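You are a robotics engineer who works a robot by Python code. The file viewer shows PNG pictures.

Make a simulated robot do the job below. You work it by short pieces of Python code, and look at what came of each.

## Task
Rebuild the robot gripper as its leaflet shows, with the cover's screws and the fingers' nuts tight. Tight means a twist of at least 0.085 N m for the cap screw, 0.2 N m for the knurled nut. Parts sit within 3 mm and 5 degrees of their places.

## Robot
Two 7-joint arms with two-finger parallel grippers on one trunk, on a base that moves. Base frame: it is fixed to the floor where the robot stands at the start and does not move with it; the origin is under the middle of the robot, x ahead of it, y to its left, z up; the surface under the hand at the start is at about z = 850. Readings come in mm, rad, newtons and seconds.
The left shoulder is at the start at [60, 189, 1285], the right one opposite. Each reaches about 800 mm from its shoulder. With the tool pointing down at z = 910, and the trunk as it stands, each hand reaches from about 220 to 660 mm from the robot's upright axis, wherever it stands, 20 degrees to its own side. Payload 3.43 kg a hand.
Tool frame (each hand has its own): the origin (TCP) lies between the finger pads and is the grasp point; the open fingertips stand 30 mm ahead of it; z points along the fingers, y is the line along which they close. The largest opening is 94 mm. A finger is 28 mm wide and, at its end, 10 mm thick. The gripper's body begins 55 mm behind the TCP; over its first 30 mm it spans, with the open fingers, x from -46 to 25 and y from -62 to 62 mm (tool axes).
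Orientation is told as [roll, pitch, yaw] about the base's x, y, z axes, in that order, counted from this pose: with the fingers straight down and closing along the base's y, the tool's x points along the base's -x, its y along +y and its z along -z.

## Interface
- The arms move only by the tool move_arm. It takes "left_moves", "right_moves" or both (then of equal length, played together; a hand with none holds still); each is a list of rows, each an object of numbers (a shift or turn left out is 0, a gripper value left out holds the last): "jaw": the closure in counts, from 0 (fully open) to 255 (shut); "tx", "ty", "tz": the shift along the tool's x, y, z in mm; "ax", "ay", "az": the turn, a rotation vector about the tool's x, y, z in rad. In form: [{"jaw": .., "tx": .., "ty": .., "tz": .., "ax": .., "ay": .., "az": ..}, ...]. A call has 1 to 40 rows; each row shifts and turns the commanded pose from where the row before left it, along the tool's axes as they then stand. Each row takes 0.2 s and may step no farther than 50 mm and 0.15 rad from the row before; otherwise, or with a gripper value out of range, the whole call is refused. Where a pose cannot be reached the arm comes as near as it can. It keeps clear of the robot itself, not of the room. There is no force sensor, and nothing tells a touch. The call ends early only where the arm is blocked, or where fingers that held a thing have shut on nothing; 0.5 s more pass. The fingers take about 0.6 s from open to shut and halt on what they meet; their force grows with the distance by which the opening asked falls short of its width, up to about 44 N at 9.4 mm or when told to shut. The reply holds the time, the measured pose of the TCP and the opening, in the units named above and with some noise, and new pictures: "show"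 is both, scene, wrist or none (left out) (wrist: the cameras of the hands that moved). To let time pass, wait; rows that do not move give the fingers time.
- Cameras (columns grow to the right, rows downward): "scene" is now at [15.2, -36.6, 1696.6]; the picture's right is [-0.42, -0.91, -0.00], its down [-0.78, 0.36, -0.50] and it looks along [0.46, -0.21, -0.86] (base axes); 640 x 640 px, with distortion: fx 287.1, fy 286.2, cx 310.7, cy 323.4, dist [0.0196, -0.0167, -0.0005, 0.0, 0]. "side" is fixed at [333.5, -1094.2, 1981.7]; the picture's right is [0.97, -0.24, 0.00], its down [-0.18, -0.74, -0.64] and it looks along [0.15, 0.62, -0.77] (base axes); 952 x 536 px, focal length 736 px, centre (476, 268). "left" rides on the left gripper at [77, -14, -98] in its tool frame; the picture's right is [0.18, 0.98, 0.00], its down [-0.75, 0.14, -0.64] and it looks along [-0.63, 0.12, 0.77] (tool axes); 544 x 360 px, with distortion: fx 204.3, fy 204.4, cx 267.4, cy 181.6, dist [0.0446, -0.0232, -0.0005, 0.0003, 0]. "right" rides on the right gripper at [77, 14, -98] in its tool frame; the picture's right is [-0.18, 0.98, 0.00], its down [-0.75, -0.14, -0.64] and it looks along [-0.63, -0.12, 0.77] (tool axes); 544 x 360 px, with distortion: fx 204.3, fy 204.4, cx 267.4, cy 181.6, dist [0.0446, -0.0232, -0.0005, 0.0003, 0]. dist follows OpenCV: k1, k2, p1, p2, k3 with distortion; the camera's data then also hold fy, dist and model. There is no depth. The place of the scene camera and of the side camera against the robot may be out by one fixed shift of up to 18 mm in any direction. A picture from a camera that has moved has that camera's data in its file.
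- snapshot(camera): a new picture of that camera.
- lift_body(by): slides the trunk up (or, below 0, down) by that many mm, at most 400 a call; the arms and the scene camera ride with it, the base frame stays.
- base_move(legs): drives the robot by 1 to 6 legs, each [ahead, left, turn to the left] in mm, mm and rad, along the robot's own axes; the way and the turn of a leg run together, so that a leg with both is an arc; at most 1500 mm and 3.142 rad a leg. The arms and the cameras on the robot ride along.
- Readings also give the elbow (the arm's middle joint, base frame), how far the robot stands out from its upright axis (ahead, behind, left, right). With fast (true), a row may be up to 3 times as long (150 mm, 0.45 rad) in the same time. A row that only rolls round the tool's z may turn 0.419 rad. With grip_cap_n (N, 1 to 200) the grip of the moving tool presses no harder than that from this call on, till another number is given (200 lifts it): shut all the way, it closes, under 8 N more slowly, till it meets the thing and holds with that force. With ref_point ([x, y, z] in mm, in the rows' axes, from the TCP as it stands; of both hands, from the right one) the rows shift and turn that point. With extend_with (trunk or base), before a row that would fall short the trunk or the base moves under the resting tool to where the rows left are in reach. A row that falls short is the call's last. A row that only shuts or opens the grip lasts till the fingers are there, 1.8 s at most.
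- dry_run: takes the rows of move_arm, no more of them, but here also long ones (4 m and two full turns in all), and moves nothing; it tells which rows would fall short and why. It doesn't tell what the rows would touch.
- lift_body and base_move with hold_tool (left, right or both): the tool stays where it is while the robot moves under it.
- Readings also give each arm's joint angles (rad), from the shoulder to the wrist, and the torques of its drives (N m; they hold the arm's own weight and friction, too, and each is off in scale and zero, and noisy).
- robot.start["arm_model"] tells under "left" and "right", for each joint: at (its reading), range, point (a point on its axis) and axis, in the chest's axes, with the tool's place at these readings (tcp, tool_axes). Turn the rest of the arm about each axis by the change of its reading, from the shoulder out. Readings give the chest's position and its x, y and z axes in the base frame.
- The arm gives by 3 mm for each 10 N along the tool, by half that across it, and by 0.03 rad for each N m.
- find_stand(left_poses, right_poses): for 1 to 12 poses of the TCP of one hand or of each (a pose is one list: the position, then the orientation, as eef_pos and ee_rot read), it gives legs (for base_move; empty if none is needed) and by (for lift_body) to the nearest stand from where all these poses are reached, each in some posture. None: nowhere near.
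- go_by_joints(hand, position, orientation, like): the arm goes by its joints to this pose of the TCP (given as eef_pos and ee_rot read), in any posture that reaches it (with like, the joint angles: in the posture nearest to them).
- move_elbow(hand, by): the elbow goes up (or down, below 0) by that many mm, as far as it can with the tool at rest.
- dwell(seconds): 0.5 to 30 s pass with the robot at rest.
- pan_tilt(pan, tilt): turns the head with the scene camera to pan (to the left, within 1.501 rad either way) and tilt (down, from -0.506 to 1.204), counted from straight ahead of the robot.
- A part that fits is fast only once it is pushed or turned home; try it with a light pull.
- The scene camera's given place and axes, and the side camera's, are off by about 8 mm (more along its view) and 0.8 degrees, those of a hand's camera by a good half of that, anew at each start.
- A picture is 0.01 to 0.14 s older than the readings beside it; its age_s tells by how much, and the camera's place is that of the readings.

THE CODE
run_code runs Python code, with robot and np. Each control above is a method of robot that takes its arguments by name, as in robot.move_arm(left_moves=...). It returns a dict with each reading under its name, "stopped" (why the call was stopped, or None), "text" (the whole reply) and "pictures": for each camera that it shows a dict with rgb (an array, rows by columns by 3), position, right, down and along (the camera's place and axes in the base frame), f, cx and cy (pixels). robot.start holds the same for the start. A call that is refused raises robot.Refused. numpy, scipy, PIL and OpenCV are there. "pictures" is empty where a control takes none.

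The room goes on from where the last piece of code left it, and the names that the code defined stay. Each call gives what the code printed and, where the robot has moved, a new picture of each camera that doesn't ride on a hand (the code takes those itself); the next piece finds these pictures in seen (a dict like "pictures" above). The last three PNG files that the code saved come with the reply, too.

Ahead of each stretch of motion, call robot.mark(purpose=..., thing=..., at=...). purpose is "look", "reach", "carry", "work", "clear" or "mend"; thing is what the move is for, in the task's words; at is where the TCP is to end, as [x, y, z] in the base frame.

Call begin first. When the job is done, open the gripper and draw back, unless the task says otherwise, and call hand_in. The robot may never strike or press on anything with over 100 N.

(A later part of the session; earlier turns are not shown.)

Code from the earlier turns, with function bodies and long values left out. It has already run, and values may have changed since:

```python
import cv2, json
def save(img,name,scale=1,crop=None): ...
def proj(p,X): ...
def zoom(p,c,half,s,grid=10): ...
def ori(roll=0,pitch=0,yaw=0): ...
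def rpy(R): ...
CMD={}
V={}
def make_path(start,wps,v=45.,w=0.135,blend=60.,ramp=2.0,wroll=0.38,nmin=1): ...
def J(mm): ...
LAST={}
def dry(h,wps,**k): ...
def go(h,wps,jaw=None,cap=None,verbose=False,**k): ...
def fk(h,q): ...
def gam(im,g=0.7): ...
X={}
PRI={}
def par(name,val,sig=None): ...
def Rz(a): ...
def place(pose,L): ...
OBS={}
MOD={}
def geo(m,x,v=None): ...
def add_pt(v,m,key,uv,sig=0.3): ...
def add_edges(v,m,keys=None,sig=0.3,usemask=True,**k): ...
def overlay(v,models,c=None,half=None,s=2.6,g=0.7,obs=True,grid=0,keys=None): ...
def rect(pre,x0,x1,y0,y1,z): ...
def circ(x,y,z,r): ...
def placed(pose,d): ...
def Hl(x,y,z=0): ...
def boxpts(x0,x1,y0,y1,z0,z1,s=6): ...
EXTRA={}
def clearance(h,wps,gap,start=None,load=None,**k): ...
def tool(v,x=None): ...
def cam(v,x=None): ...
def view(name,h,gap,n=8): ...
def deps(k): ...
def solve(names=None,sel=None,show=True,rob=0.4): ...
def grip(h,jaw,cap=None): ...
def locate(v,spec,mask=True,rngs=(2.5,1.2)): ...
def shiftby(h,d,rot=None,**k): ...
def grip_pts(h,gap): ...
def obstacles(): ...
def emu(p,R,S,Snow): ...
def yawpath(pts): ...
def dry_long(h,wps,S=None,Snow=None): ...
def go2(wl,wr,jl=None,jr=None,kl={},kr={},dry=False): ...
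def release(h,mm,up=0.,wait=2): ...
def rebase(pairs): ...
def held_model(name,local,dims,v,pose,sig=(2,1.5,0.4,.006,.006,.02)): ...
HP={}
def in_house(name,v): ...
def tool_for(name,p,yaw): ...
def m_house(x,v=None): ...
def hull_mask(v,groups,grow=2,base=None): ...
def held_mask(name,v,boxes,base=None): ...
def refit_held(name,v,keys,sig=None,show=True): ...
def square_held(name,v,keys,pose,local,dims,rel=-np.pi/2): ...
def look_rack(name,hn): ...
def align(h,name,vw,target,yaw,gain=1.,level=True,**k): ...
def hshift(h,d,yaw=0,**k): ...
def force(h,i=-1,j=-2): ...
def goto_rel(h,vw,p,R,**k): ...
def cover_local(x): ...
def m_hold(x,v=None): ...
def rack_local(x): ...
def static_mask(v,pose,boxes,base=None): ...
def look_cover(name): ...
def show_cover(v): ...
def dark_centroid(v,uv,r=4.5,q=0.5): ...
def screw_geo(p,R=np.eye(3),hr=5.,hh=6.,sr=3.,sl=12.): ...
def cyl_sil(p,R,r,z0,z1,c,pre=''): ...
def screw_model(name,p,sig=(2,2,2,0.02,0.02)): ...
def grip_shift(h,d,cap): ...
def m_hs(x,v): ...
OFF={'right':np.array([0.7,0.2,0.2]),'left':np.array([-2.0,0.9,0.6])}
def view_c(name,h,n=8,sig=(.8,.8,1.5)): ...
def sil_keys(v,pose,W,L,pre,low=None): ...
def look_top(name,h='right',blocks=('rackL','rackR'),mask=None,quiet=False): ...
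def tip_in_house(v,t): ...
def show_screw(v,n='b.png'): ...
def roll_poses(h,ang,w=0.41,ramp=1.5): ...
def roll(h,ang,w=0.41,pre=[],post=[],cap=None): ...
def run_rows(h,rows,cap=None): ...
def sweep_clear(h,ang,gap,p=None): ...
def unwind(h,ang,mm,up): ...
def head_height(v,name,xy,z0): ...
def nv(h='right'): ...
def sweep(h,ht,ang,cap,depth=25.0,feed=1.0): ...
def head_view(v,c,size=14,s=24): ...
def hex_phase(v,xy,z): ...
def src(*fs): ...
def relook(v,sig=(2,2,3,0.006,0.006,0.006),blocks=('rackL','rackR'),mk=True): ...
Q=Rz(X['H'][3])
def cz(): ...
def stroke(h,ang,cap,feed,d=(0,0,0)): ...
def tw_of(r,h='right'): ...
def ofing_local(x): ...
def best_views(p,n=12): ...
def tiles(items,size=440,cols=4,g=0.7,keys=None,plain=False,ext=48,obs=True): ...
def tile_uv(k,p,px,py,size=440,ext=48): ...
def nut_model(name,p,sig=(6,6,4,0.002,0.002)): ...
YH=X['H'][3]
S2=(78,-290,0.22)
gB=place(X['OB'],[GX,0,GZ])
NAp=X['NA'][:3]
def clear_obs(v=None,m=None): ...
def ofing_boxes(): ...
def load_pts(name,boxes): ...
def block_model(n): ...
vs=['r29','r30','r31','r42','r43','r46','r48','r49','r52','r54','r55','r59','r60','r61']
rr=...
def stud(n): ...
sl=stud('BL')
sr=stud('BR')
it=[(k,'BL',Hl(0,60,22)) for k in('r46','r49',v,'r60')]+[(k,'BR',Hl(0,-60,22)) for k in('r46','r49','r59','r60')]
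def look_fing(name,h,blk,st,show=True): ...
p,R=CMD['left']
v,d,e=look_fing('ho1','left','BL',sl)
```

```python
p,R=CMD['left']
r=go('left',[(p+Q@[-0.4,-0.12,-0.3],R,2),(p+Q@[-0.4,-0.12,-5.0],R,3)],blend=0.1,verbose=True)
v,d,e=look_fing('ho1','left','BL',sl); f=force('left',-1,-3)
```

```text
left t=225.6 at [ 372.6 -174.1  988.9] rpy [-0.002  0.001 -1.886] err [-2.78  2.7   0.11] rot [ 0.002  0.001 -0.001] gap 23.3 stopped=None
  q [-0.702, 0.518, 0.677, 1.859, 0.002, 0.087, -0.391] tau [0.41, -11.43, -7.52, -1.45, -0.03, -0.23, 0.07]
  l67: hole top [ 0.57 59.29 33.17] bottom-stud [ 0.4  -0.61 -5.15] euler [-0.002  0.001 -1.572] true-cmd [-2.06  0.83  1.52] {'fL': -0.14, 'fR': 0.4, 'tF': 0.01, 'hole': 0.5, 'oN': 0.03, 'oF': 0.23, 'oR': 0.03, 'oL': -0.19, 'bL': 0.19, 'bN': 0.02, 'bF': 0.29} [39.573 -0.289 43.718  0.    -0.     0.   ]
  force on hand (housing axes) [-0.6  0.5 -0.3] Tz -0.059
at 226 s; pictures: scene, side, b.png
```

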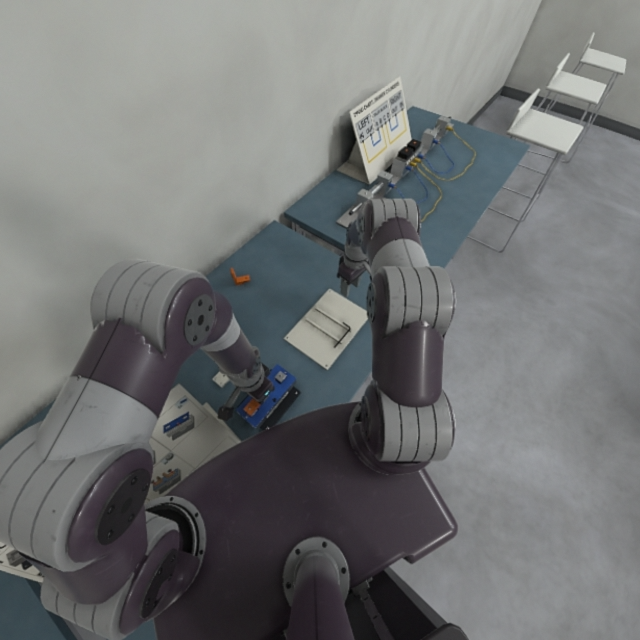

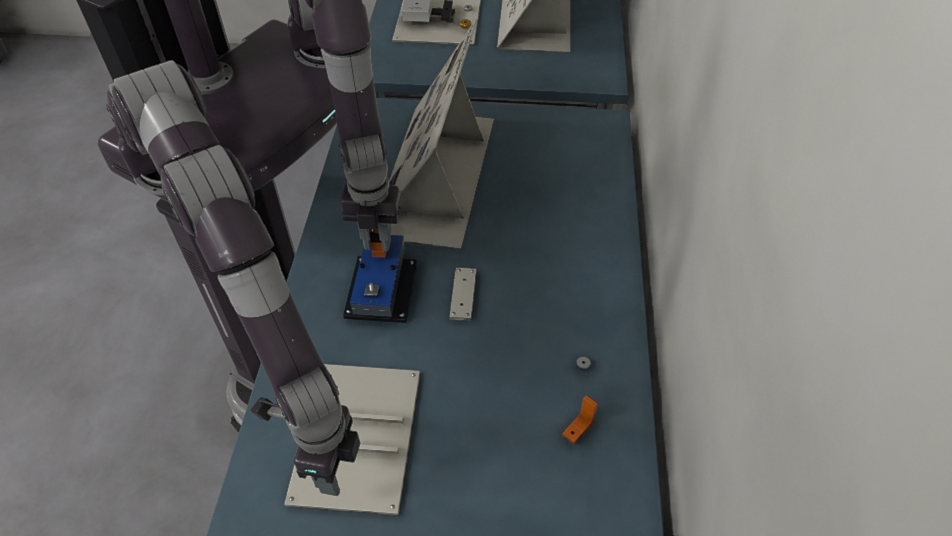

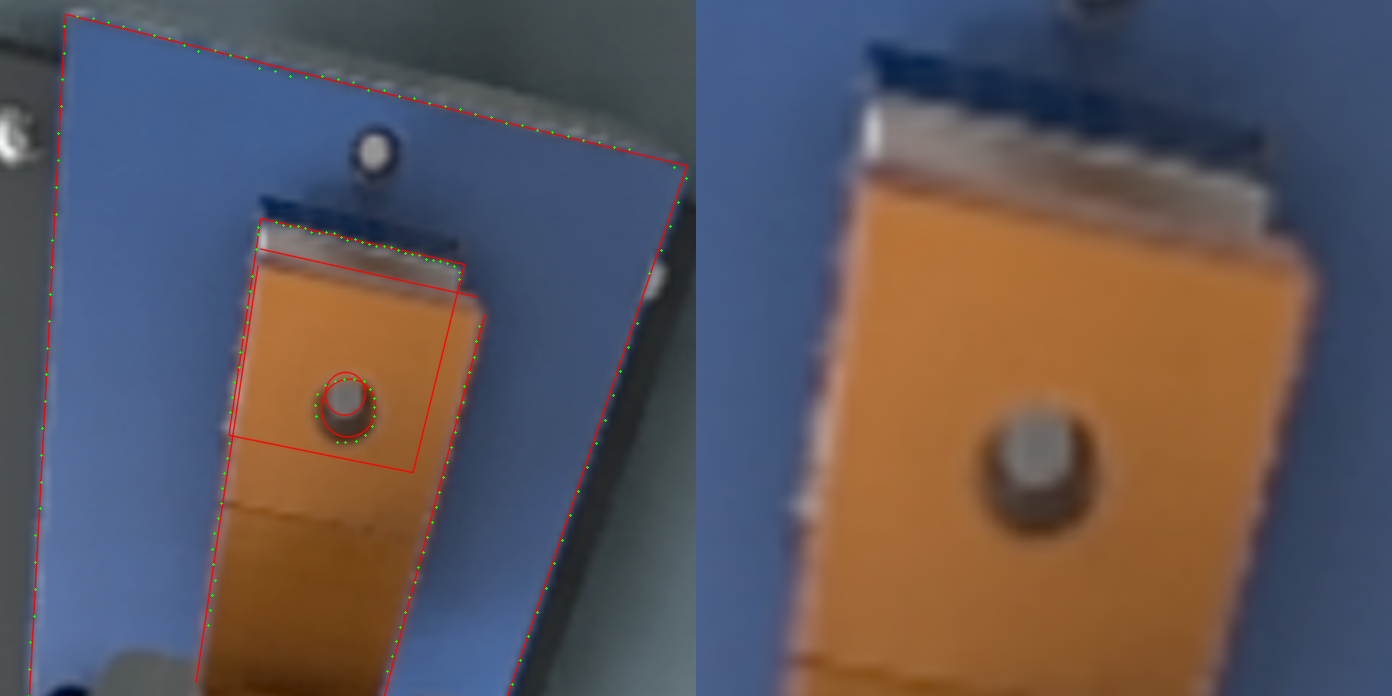

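```python
r=hshift('left',[-0.1,0.1,-5.5],v=4,verbose=True)
v,d,e=look_fing('ho1','left','BL',sl); f=force('left',-1,-4)
if f[2]<4 and d[2]<-9.6:
    r=hshift('left',[0,0,-(d[2]+30.3+8-22.0)-1.5],v=4,verbose=True)
    v,d,e=look_fing('ho1','left','BL',sl); f=force('left',-1,-5)
```

```text
left t=226.5 at [ 373.  -173.7  984.5] rpy [-0.001  0.    -1.885] err [-2.33  2.96  1.19] rot [0.001 0.001 0.001] gap 23.3 stopped=None
  q [-0.7, 0.534, 0.684, 1.85, 0.007, 0.073, -0.396] tau [0.09, -11.84, -6.91, -1.05, 0.05, -0.13, -0.04]
  l68: hole top [ 0.43 59.6  26.92] bottom-stud [  0.27  -0.31 -11.4 ] euler [-0.001 -0.001 -1.57 ] true-cmd [-2.05  1.54  0.8 ] {'fL': -0.23, 'fR': 0.46, 'tF': -0.17, 'hole': 0.08, 'oN': -0.19, 'oF': 0.29, 'oR': 0.1, 'oL': -0.2, 'bL': 0.19} [39.133 -0.315 43.694  0.    -0.     0.   ]
  force on hand (housing axes) [ 0.9 -0.4 -1.2] Tz 0.028
left t=227.3 at [ 372.6 -173.9  979.4] rpy [-0.003  0.002 -1.885] err [-2.71  2.77  2.53] rot [0.003 0.002 0.   ] gap 23.3 stopped=None
  q [-0.7, 0.55, 0.688, 1.838, -0.005, 0.066, -0.384] tau [1.07, -10.04, -6.15, -1.34, -0.17, -0.1, 0.03]
  l69: hole top [ 0.11 59.41 21.88] bottom-stud [ -0.06  -0.48 -16.43] euler [-0.002  0.001 -1.571] true-cmd [-2.4   0.97  2.15] {'fL': -0.12, 'fR': 0.5, 'tF': -0.15, 'hole': -0.33, 'oN': -0.16, 'oF': 0.56, 'oR': 0.19, 'oL': 0.07, 'bL': 0.03} [39.416 -0.243 43.771  0.    -0.001  0.   ]
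  force on hand (housing axes) [-3.   0.   5.1] Tz -0.009
at 227 s; pictures: scene, side, b.png
```

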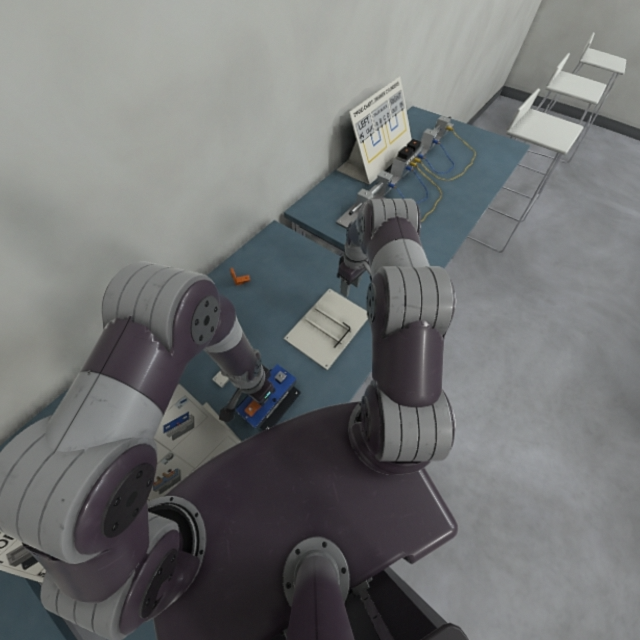

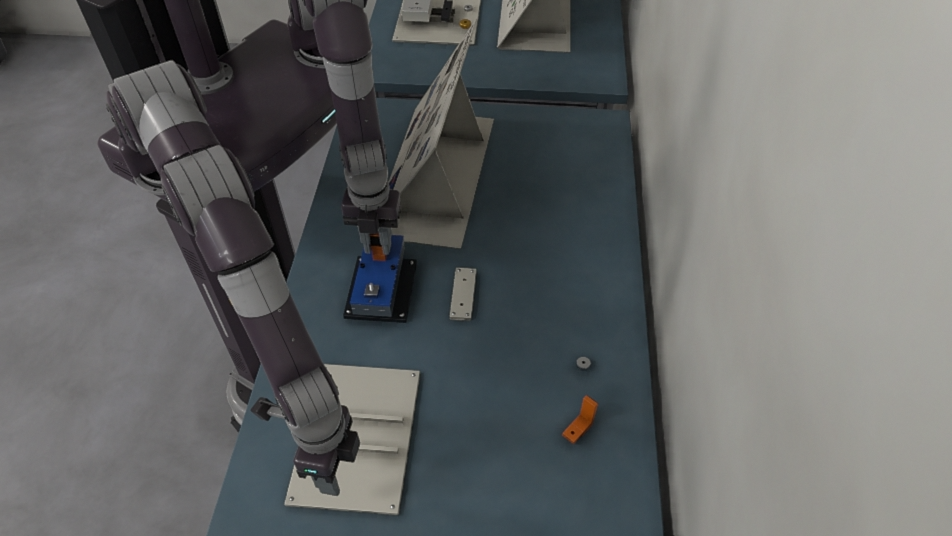

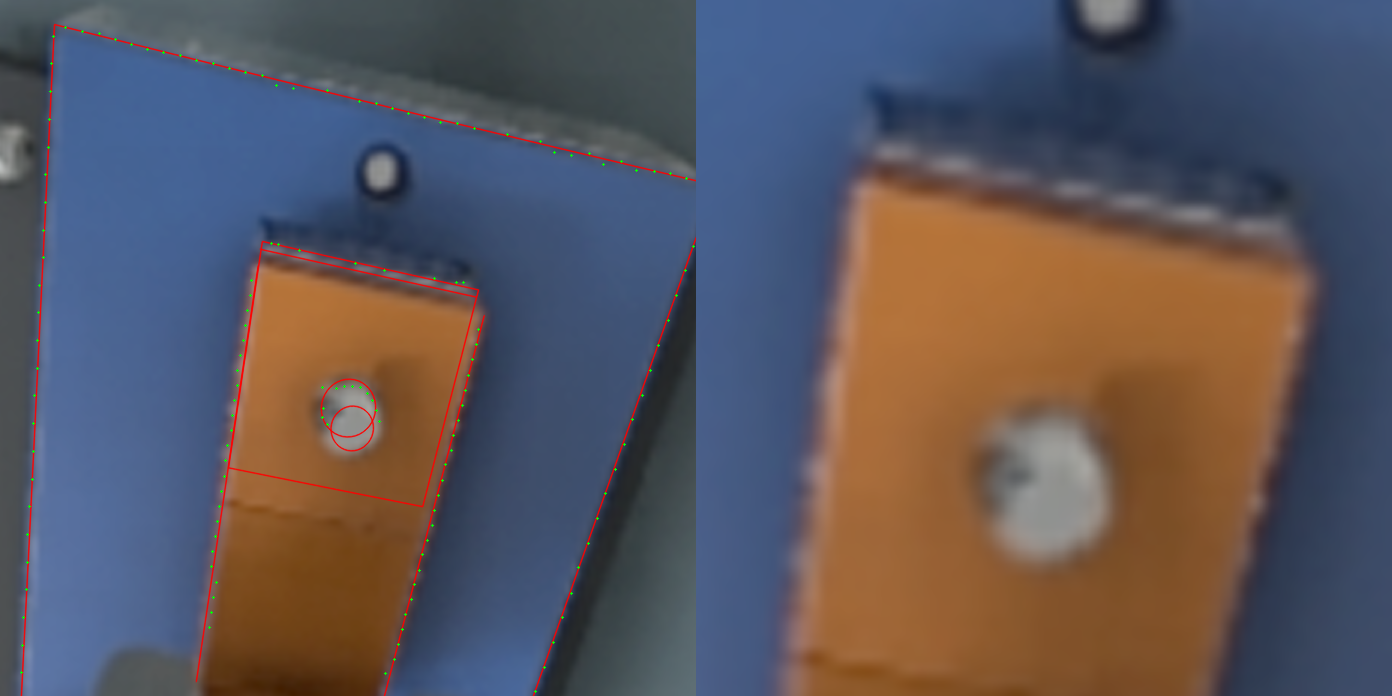

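```python
p,R=CMD['left']
robot.mark(purpose='clear',thing='first finger',at=[float(a) for a in p+OFF['left']+[0,0,68]])
release('left',40,1.2,wait=1)
r=go('left',[(p+[0,0,68],R)],v=25,verbose=True)
v=view_c(nv('left'),'left',sig=(1.2,1.2,1.5))
par('FA',list(Hl(0.1,59.6,21.9))+[YH-np.pi/2,0,0],[1,1,0.5,0.05,0.02,0.02]); MOD['FA']=((lambda x,v: placed(x['FA'],ofing_local(x))),['FA','Od'])
def fing_mask(v,names,grow=2): return hull_mask(v,[place(X[n],b) for n in names for b in ofing_boxes()],grow)
for rg in (2.5,1.3):
    add_edges(v,'coverOn',['oN','oF','oL','oR'],rng=rg,usemask=fing_mask(v,['FA'])); add_edges(v,'holder',['oF','oR'],rng=rg,sig=0.8); solve(['e_'+v],sel=lambda k:k[0]==v,show=False)
for rg in (2.5,1.3):
    add_edges(v,'FA',['fL','fR','uL','uR','tN','tF','tL','tR'],rng=rg); solve(['FA'],show=False)
print(Q.T@(X['FA'][:3]-X['H'][:3]),X['FA'][3]-YH+np.pi/2,Q.T@np.r_[X['FA'][4:],0])
save(np.hstack([overlay(v,['coverOn','FA'],(275,120),(70,100),5,keys=['oN','oF','oL','oR','f','u','t','hole']),zoom(gam(V[v]['rgb'],0.7),(275,120),(70,100),5,0)]),'a.png')
EXTRA['fingAu']=(X['FA'][:3],Rz(X['FA'][3]),[35.3,-12,0],[45,12,54]); EXTRA['fingAf']=(X['FA'][:3],Rz(X['FA'][3]),[-12,-12,-16],[43,12,0])
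Sn=LAST['r']['robot x, y, heading']; th=S2[2]-Sn[2]; dd=np.array([S2[0]-Sn[0],S2[1]-Sn[1],0])
leg=list((Rz(-th/2-Sn[2])@dd)[:2]*(th/2)/np.sin(th/2))+[th]; print(Sn,leg)
def ride(f):
    t=th*f; d=Rz(Sn[2]+t/2)@np.r_[np.array(leg[:2])*f*(np.sin(t/2)/(t/2)),0]; return (Sn[0]+d[0],Sn[1]+d[1],Sn[2]+t)
for h in('left','right'):
    w=[emu(CMD[h][0],CMD[h][1],Sn,ride(f)) for f in np.linspace(0.1,1,10)]; print(h,np.round([a[0] for a in w[::3]]),clearance(h,w,42,blend=0))
for f in (0.01,0.25,0.5,0.75,1):
    s=ride(f); cs=[np.array([s[0],s[1],0])+Rz(s[2])@[-100,y,0] for y in(-100,100)]; print(np.round(s,2),'column to table edge',[round(216-(c[0]*0.951-c[1]*0.31)) for c in cs],'legs in robot axes',[(Rz(-s[2])@(np.array(l)-[s[0],s[1],0]))[:2].round() for l in([40,-700,0],[405,365,0])])
```

```text
left t=228.1 at [ 372.8 -173.8  979.3] rpy [-0.003  0.003 -1.885] err [-2.53  2.81  1.22] rot [0.005 0.002 0.   ] gap 40.4 stopped=None
left t=229.6 at [ 372.9 -173.  1045.5] rpy [-0.002  0.004 -1.886] err [-2.44  3.69  0.63] rot [ 0.004  0.001 -0.   ] gap 40.4 stopped=None
  q [-0.702, 0.325, 0.639, 1.946, -0.002, 0.234, -0.386] tau [0.06, -10.52, -7.18, -1.9, -0.11, 0.04, 0.0]
[ 0.138 59.453 21.906] 0.0008643672159378557 [0.007 0.001 0.   ]
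[175.6, 36.8, -0.798] [np.float64(-0.4350204457108318), np.float64(-356.2475742297594), 1.018]
left [[ 372. -181. 1045.]
 [ 364. -197. 1045.]
 [ 362. -215. 1045.]
 [ 365. -232. 1045.]] {'housing': 101.4, 'tray': 191.6, 'leaflet': 83.9, 'table': 164.9, 'leafback': 140.7, 'wall': 443.2, 'cover': 95.8, 'studL': 76.3, 'blockL': 89.0, 'studR': 70.3, 'blockR': 87.3, 'fingAu': 25.5, 'fingAf': 79.5}
right [[ 288. -612.  975.]
 [ 413. -633.  975.]
 [ 539. -616.  975.]
 [ 655. -561.  975.]] {'housing': 301.9, 'tray': 87.9, 'leaflet': 412.0, 'table': 95.0, 'leafback': 449.8, 'wall': 57.3, 'cover': 300.1, 'studL': 429.4, 'blockL': 424.4, 'studR': 312.7, 'blockR': 309.3, 'fingAu': 380.1, 'fingAf': 391.6}
[173.06  34.3   -0.79] column to table edge [197, 106] legs in robot axes [array([ 427., -612.]), array([-71., 398.])]
[120.31 -32.71  -0.54] column to table edge [212, 166] legs in robot axes [array([ 276., -613.]), array([ 38., 488.])]
[  84.29 -113.91   -0.29] column to table edge [198, 203] legs in robot axes [array([ 125., -574.]), array([171., 550.])]
[  69.88 -201.55   -0.03] column to table edge [155, 211] legs in robot axes [array([ -13., -499.]), array([315., 578.])]
[  78.   -290.      0.22] column to table edge [87, 189] legs in robot axes [array([-127., -392.]), array([462., 568.])]
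at 230 s; pictures: scene, side, a.png
```

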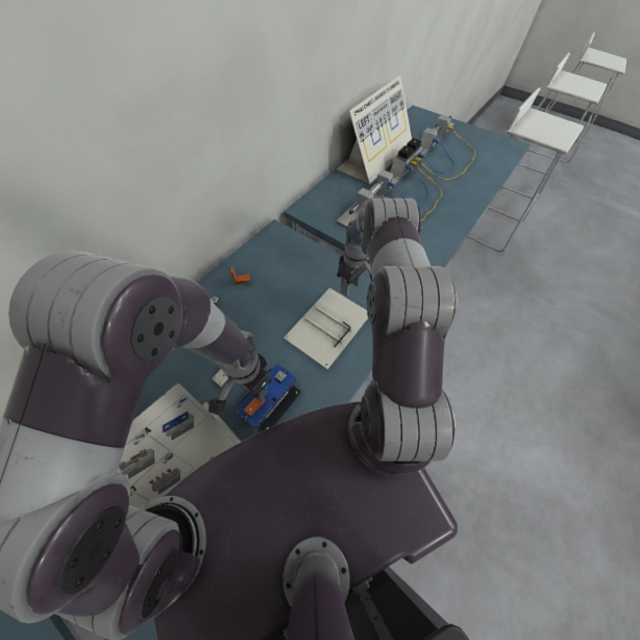

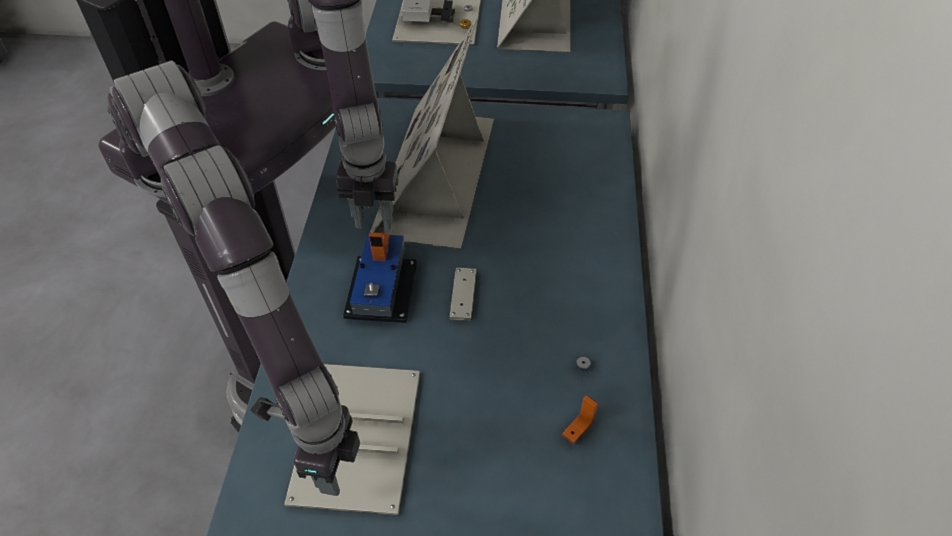

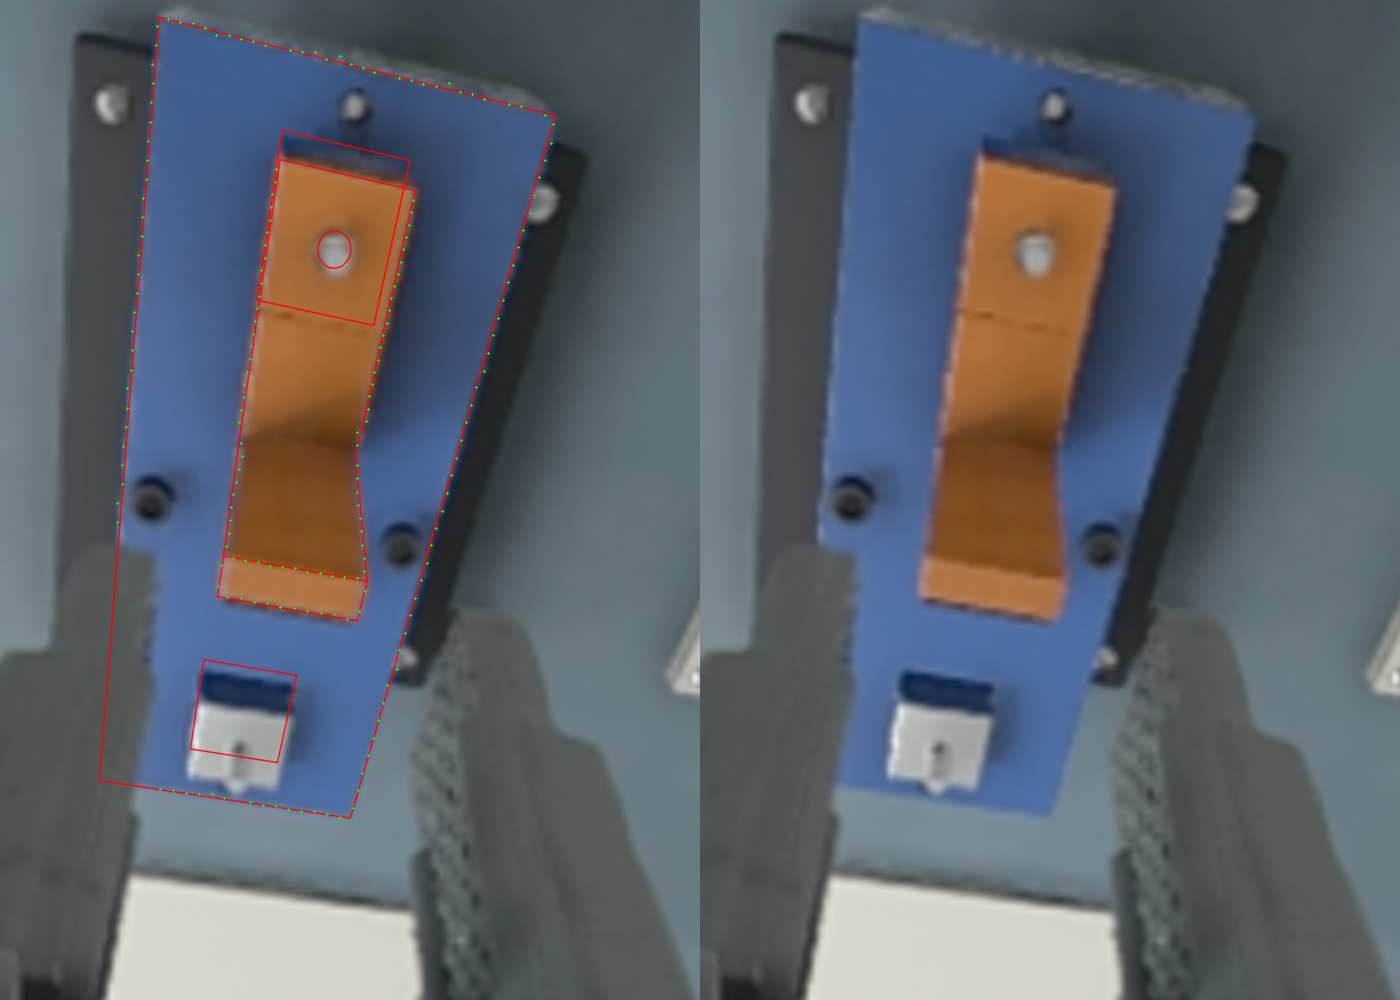

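```python
vl0=v; vr0=view_c(nv('right'),'right')
robot.mark(purpose='reach',thing='second finger',at=[float(a) for a in gB])
r=robot.base_move(legs=[[float(a) for a in leg]]); print(r['text']); LAST['r']=r
vl1=view(nv('left'),'left',r['left_finger_gap']); vr1=view(nv('right'),'right',r['right_finger_gap'])
rebase([(vl0,vl1),(vr0,vr1)])
save(np.vstack([overlay(vl1,['coverOn','FA','BR','holder'],s=2,keys=['oN','oF','oL','oR','f','uL','uR','t','hole','b']),overlay(vr1,['OB','NB','tray'],s=2)]),'a.png')
```

```text
t: 233.0
left_eef_pos: [360.1, -231.6, 1045.4]
left_ee_rot: [-0.002, 0.003, -0.864]
left_finger_gap: 40.4
left_joint angles: [-0.702, 0.325, 0.639, 1.948, -0.003, 0.234, -0.386]
left_joint torques: [0.75, -9.79, -7.17, -1.32, 0.02, -0.04, -0.06]
left_elbow: [273.9, -184.1, 1507.0]
right_eef_pos: [655.4, -561.4, 972.7]
right_ee_rot: [0.009, -0.003, 0.599]
right_finger_gap: 42.7
right_joint angles: [0.431, 0.93, 0.545, 0.991, 0.01, 0.675, -0.813]
right_joint torques: [-1.93, -12.57, -6.88, -2.0, 0.2, -0.05, 0.1]
right_elbow: [461.8, -521.2, 1368.0]
trunk travel left (down, up): [-866.0, 124.0]
robot x, y, heading: [78.6, -293.8, 0.232]
stands out: [556.0, 265.0, 279.0, 446.0]
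chest position: [80.2, -294.5, 1294.3]
chest axes: [[0.9748, 0.2233, -0.0016], [-0.2233, 0.9748, 0.0016], [0.0019, -0.0012, 1.0]]
head pan, tilt: [-0.436, 1.04]
left [-2.196 -0.318  0.581]
right [ 1.021 -2.277 -0.18 ]
at 233 s; pictures: scene, side, a.png
```

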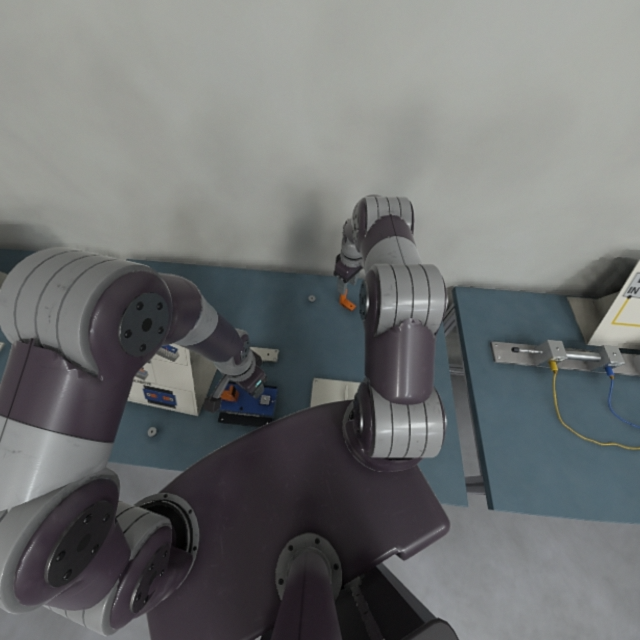

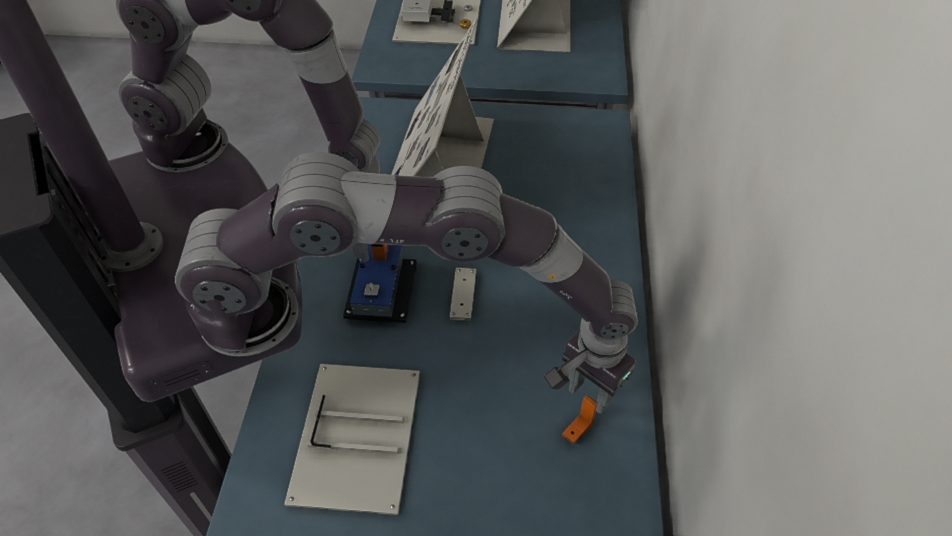

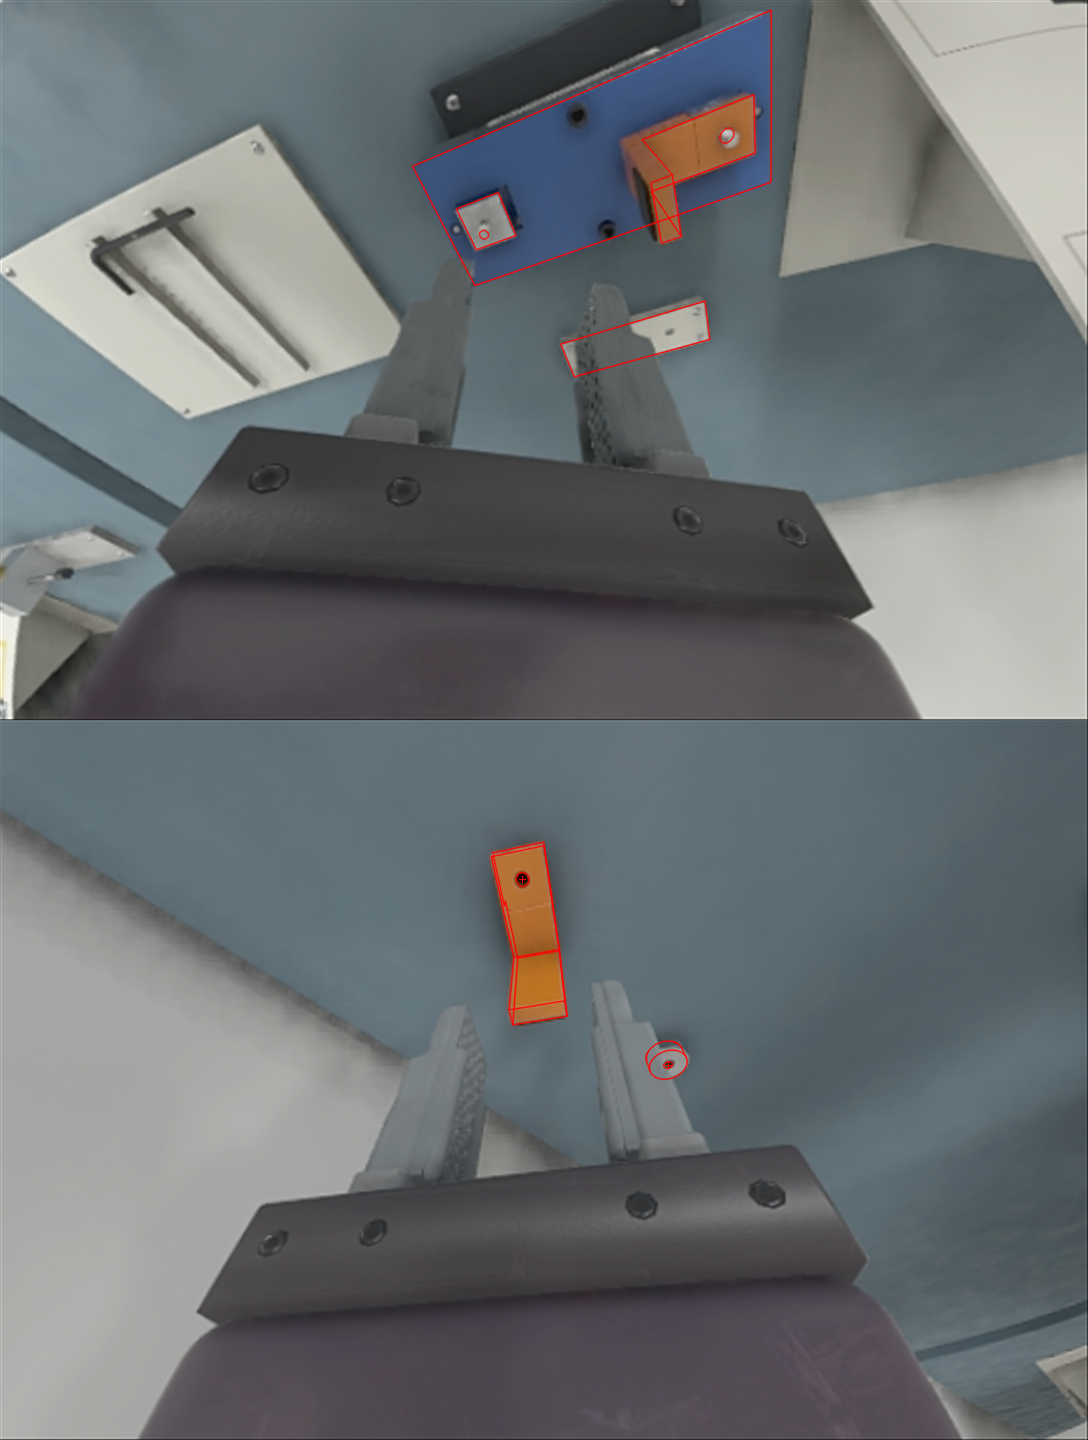

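```python
def loc_top(v,fings=('FA',),blocks=(),extra=None,rngs=(2.5,1.5,1.2),holder=True):
    for rg in rngs:
        mk=fing_mask(v,fings)
        if extra is not None: mk=mk|extra(v)
        add_edges(v,'coverOn',[k for k in sil_keys(v,X['CC'],36,85,'o','low') if k[0]=='o'],rng=rg,usemask=mk)
        add_edges(v,'coverOn',['o'+k[-1] for k in sil_keys(v,X['CC'],36,85,'o','low') if k[0]!='o' and False],rng=rg,usemask=mk)
        add_edges(v,'coverOn',[k for k in sil_keys(v,X['CC'],36,85,'o','low') if k[0]!='o'],rng=rg,usemask=mk,sig=0.6)
        for b in blocks: add_edges(v,b,['bN','bF','bL','bR'],rng=rg,usemask=mk)
        if holder: add_edges(v,'holder',['oF','oR'],rng=rg,usemask=mk,sig=0.8)
        rr=solve(['e_'+v],sel=lambda k:k[0]==v,show=False)
    tp,tR=tool(v); h=V[v]['cam']; q=Q.T@(tp-X['H'][:3])
    print(f"  {v}: tool in housing {q.round(2)} true-cmd(base) {(tp-V[v]['cmd'][0]).round(2)} tilt {(Q.T@tR[:,2])[:2]*1000} res {np.median(np.abs(np.concatenate(list(rr.values())))):.2f} n {len(rr)}")
    return q
loc_top(vl1,blocks=['BR']); OFF['left']=tool(vl1)[0]-CMD['left'][0]
for k in [k for k in OBS if k[1]=='OB' and k[0]=='r43']: del OBS[k]
PRI['OB']=(np.r_[X['OB'][:2],866.3,X['OB'][3:4],0,0],np.array([5,5,0.3,0.1,.002,.002]))
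for rg in (2.5,1.3):
    add_edges(vr1,'OB',['lB','fL','fR','uL','uR','tF','tL','tR','hole'],rng=rg); solve(['OB','e_'+vr1],show=['OB','e_'+vr1] if rg<2 else False)
tp,tR=tool(vr1); OFF['right']=tp-CMD['right'][0]; print(OFF)
gB=place(X['OB'],[39.3,0,44]); yB=X['OB'][3]; dr=gB-tp; print(dr,yB,rpy(tR),rpy(CMD['right'][1]))
pr=CMD['right'][0]; pl=CMD['left'][0]; Rr=ori(-0.003,0.001,yB-(rpy(tR)[2]-rpy(CMD['right'][1])[2]))
wr=[(pr+[dr[0],dr[1],-20],Rr),(pr+dr,Rr)]
wl=[([335,-20,1030],ori(0,0,0.3)),(NAp+[0,0,75]-OFF['left'],ori(0,0,0.8)),(NAp+[0,0,42]-OFF['left'],ori(0,0,0.8),20)]
print(go2(wl,wr,kl=dict(blend=[60,15]),kr=dict(blend=10),dry=True)); print(clearance('left',wl,40,blend=[60,15])); print(clearance('right',wr,43))
```

```text
l72: tool in housing [  5.1  -37.13 132.07] true-cmd(base) [-2.55  0.25  0.63] tilt [-2.836  2.543] res 0.19 n 10
OB [ 628.7642 -578.7941  866.5026    0.6022    0.0005   -0.0001] +- [0.384 0.439 0.267 0.005 0.002 0.002]
e_r73 [ 0.0623  0.1885 -0.2279 -0.0001 -0.0001 -0.    ] +- [0.39  0.428 0.417 0.001 0.001 0.001]
median |res| {'sd': 0.18, 'l21': 0.59, 'r73': 0.18}
bad [(('l21', 'OB', 'c'), -0.56), (('sd', 'OB', 'lR'), -0.81), (('l21', 'OB', 'fR'), 0.95), (('l21', 'OB', 'lL'), 0.77), (('l21', 'OB', 'mL'), 0.7)]
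{'right': array([ 1.084, -2.089, -0.408]), 'left': array([-2.551,  0.255,  0.628])}
[  6.113   4.187 -64.075] 0.6022320722094808 [ 0.008 -0.006  0.602] [0.    0.    0.599]
(16, 'every row is in reach')
{'housing': 90.1, 'tray': 193.4, 'leaflet': 40.2, 'table': 25.4, 'leafback': 137.6, 'wall': 446.4, 'cover': 84.4, 'studL': 65.1, 'blockL': 80.2, 'studR': 69.1, 'blockR': 85.4, 'fingAu': 20.2, 'fingAf': 72.7}
{'housing': 338.1, 'tray': 246.4, 'leaflet': 409.5, 'table': 30.8, 'leafback': 444.3, 'wall': 54.2, 'cover': 337.5, 'studL': 442.3, 'blockL': 430.9, 'studR': 374.3, 'blockR': 363.5, 'fingAu': 408.2, 'fingAf': 410.6}
at 233 s; pictures: scene, side
```

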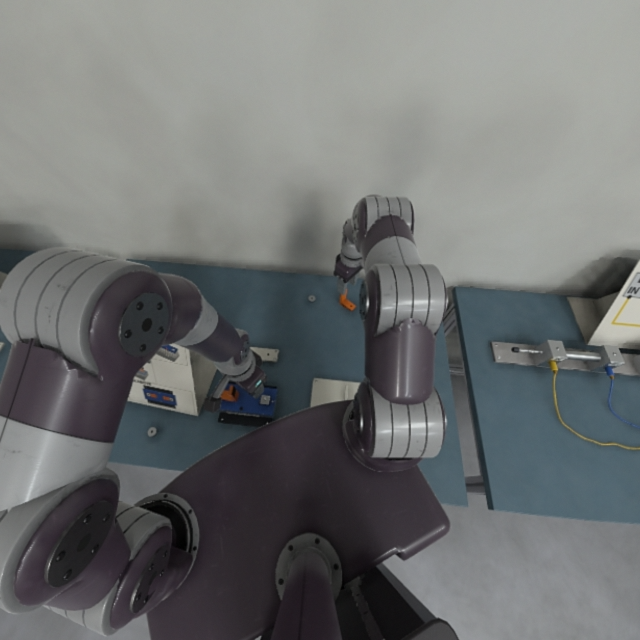

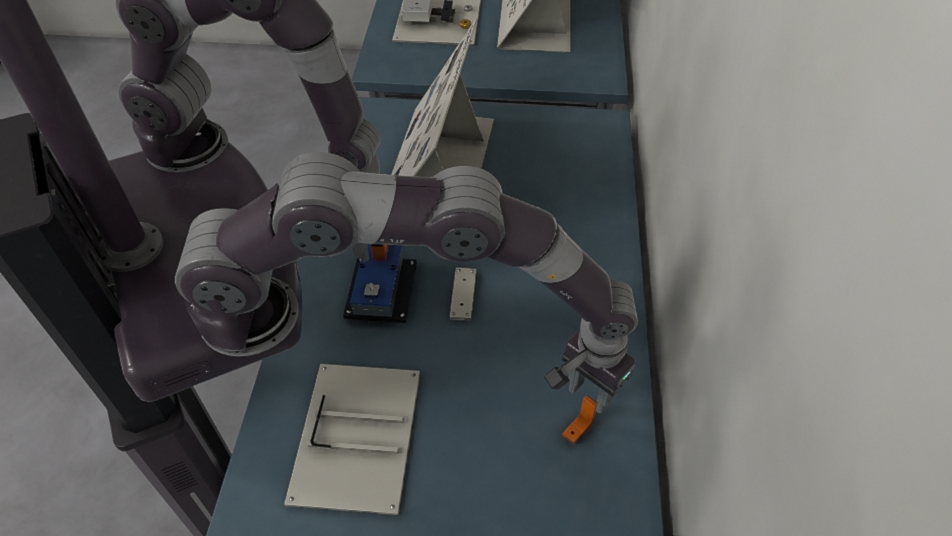

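```python
Rr=ori(-0.002,0.001,0.601); wr=[(pr+[dr[0],dr[1],-20],Rr),(pr+dr,Rr)]
robot.mark(purpose='reach',thing='second finger',at=[float(a) for a in gB])
r=go2(wl,wr,jl=J(36),kl=dict(blend=[60,15]),kr=dict(blend=10))
v=view(nv('right'),'right',r['right_finger_gap']); par('e_'+v,np.zeros(6),[2,2,2,.002,.002,.003]); vB=v
add_pt(v,'OB','c',dark_centroid(v,proj(cam(v),X['OB'][:3]),7)+[0,1.0],0.8); solve(['e_'+v],show=False); del OBS[(v,'OB','c')]
locate(v,{'OB':['lB','fL','fR','uL','uR','tN','tL','tR','tF']})
solve(['OB','e_'+vr1,'e_'+v],show=['OB'])
tp,tR=tool(v); yB=X['OB'][3]; print('TCP in finger',Rz(yB).T@(tp-X['OB'][:3]), rpy(tR), yB, tp-CMD['right'][0])
vn=view_c(nv('left'),'left',sig=(1.2,1.2,1.5))
save(np.hstack([overlay(v,['OB'],(260,140),(70,90),4),overlay(vn,['NA'],(267,150),(70,90),4),zoom(gam(V[vn]['rgb'],0.6),(267,150),(25,25),14.4,0)]),'a.png')
```

```text
left t=237.3 at [345.1  74.2 906.5] rpy [ 0.001 -0.005  0.797] err [-1.43  0.1   1.13] rot [ 0.004 -0.003 -0.003] gap 36.2 stopped=None
right t=237.3 at [ 661.3 -554.9  911.5] rpy [ 0.007 -0.002  0.6  ] err [ 1.25 -0.48  0.61] rot [ 0.009  0.003 -0.001] gap 42.7 stopped=None
  r74: true [ 661.2  -553.96  910.19] -cmd [ 1.14  0.5  -0.73] rot [8.831 2.529 0.011] e [-0.11  0.98 -1.34] eef-true [-0.2  -0.74  0.31] res 0.19
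OB [ 628.7404 -578.815   866.529     0.6006    0.0001   -0.    ] +- [0.375 0.425 0.264 0.004 0.002 0.002]
median |res| {'sd': 0.2, 'l21': 0.6, 'r73': 0.17, 'r74': 0.17}
bad [(('l21', 'OB', 'c'), -0.56), (('sd', 'OB', 'lR'), -0.82), (('l21', 'OB', 'fR'), 0.93), (('l21', 'OB', 'lL'), 0.75), (('l21', 'OB', 'mL'), 0.67), (('r74', 'OB', 'tF'), -0.75)]
TCP in finger [40.791  2.108 43.695] [ 0.007 -0.002  0.601] 0.6005796532950738 [ 1.139  0.44  -0.7  ]
at 237 s; pictures: scene, side, a.png
```

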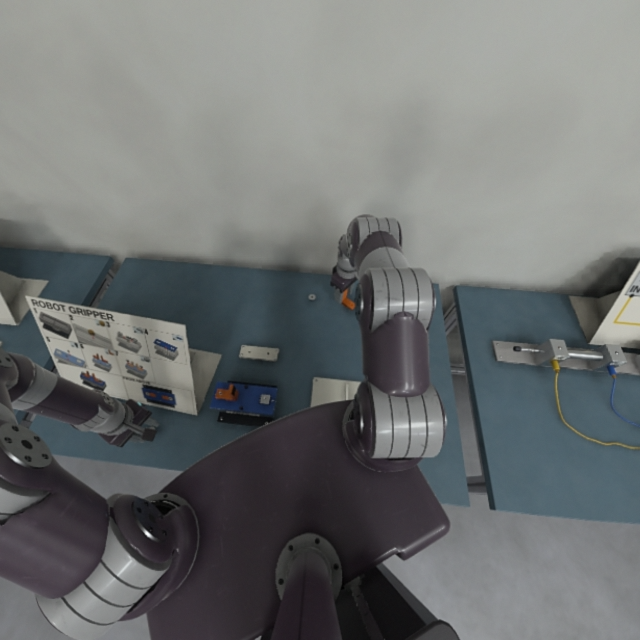

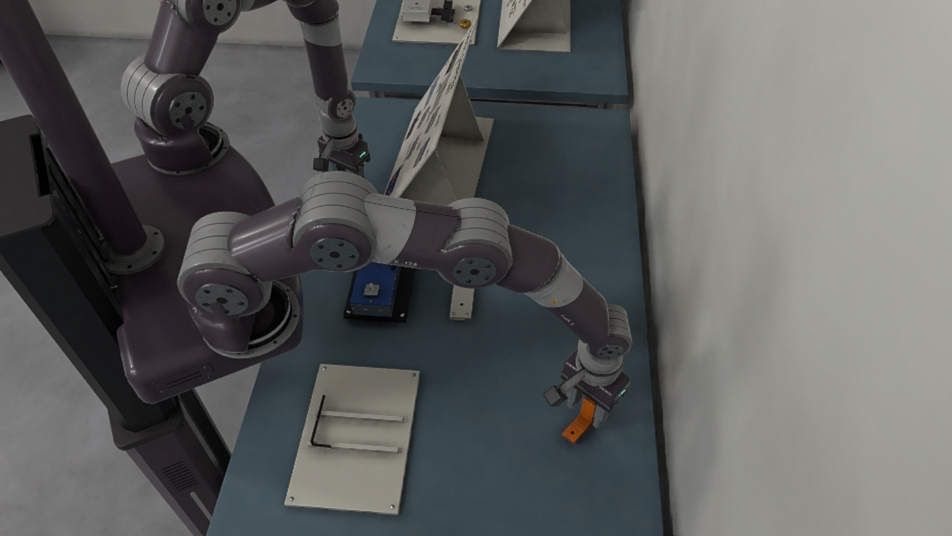

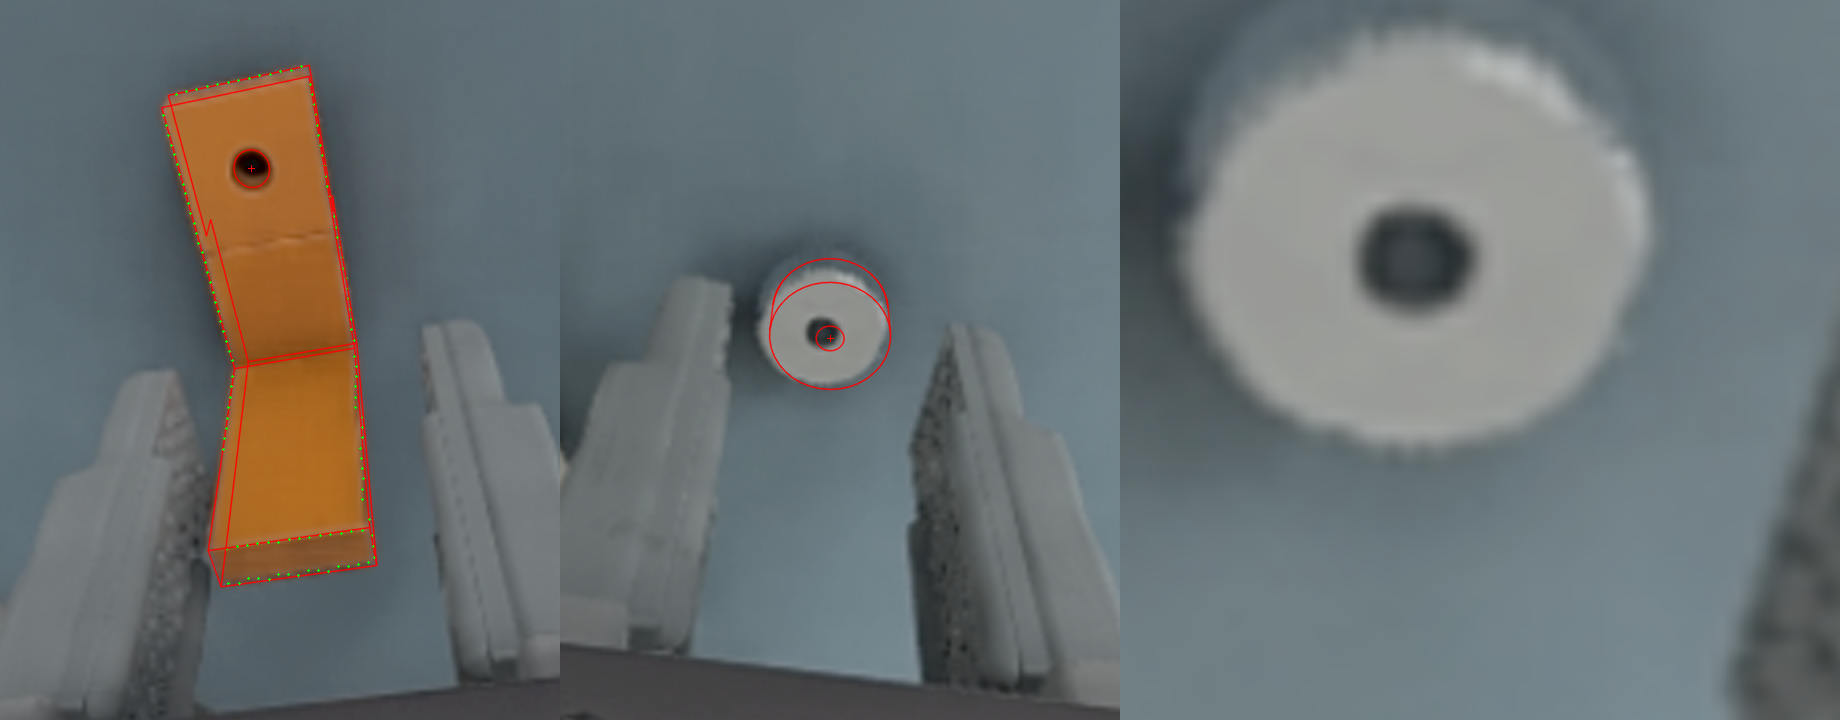

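```python
grip_shift('right',[1.0,-1.9,0],40)
OFF['right']=np.array([1.1,-0.8,-0.3])
v=view_c(nv('right'),'right'); tp0,tR0=tool(vB); X['e_'+v]=np.r_[tp0+tR0@[1,-1.9,0]-V[v]['tp'],0,0,0]
square_held('ho2',v,['lB','fL','fR','uR','tF','hole'],X['OB'][:4],ofing_local,['Od'],rel=0.0); print(X['ho2'])
save(np.hstack([overlay(v,['ho2'],(260,140),(70,90),5),zoom(gam(V[v]['rgb'],0.7),(260,140),(70,90),5,0)]),'a.png')
pT,RT=tool_for('ho2',Hl(sr[0],sr[1],44),YH+np.pi/2); print(pT,rpy(RT)); pT=pT-OFF['right']; p0=CMD['right'][0]
wps=[(p0+[0,0,50],CMD['right'][1],25),(pT+[45,-75,30],ori(0,0,1.15)),(pT+[0,0,22],RT),(pT,RT,15)]; kw=dict(blend=[25,60,10])
print(len(make_path(CMD['right'],wps,**kw)),dry('right',wps,**kw)); print(clearance('right',wps,24,**kw)); print(clearance('right',wps,24,load=load_pts('ho2',ofing_boxes()),**kw))
```

```text
right t=238.2 at [ 661.1 -555.6  911.7] rpy [ 0.006 -0.004  0.599] err [0.75 1.04 0.78] rot [ 0.009  0.001 -0.002] gap 23.3 stopped=None
[41.452 -0.059 43.63   0.     0.003 -0.001]
[ 361.043 -211.051 1001.182] [ 0.    -0.003  1.255]
16 every row is in reach
{'housing': 58.0, 'tray': 135.7, 'leaflet': 105.9, 'table': 33.1, 'leafback': 182.1, 'wall': 53.2, 'cover': 52.4, 'studL': 67.1, 'blockL': 68.1, 'studR': 37.5, 'blockR': 46.7, 'fingAu': 18.1, 'fingAf': 41.4}
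{'housing': 28.0, 'tray': 105.8, 'leaflet': 141.2, 'table': 3.0, 'leafback': 223.5, 'wall': 99.4, 'cover': 22.3, 'studL': 72.6, 'blockL': 65.8, 'studR': 5.3, 'blockR': 13.9, 'fingAu': 28.5, 'fingAf': 33.0}
at 238 s; pictures: scene, side, a.png
```

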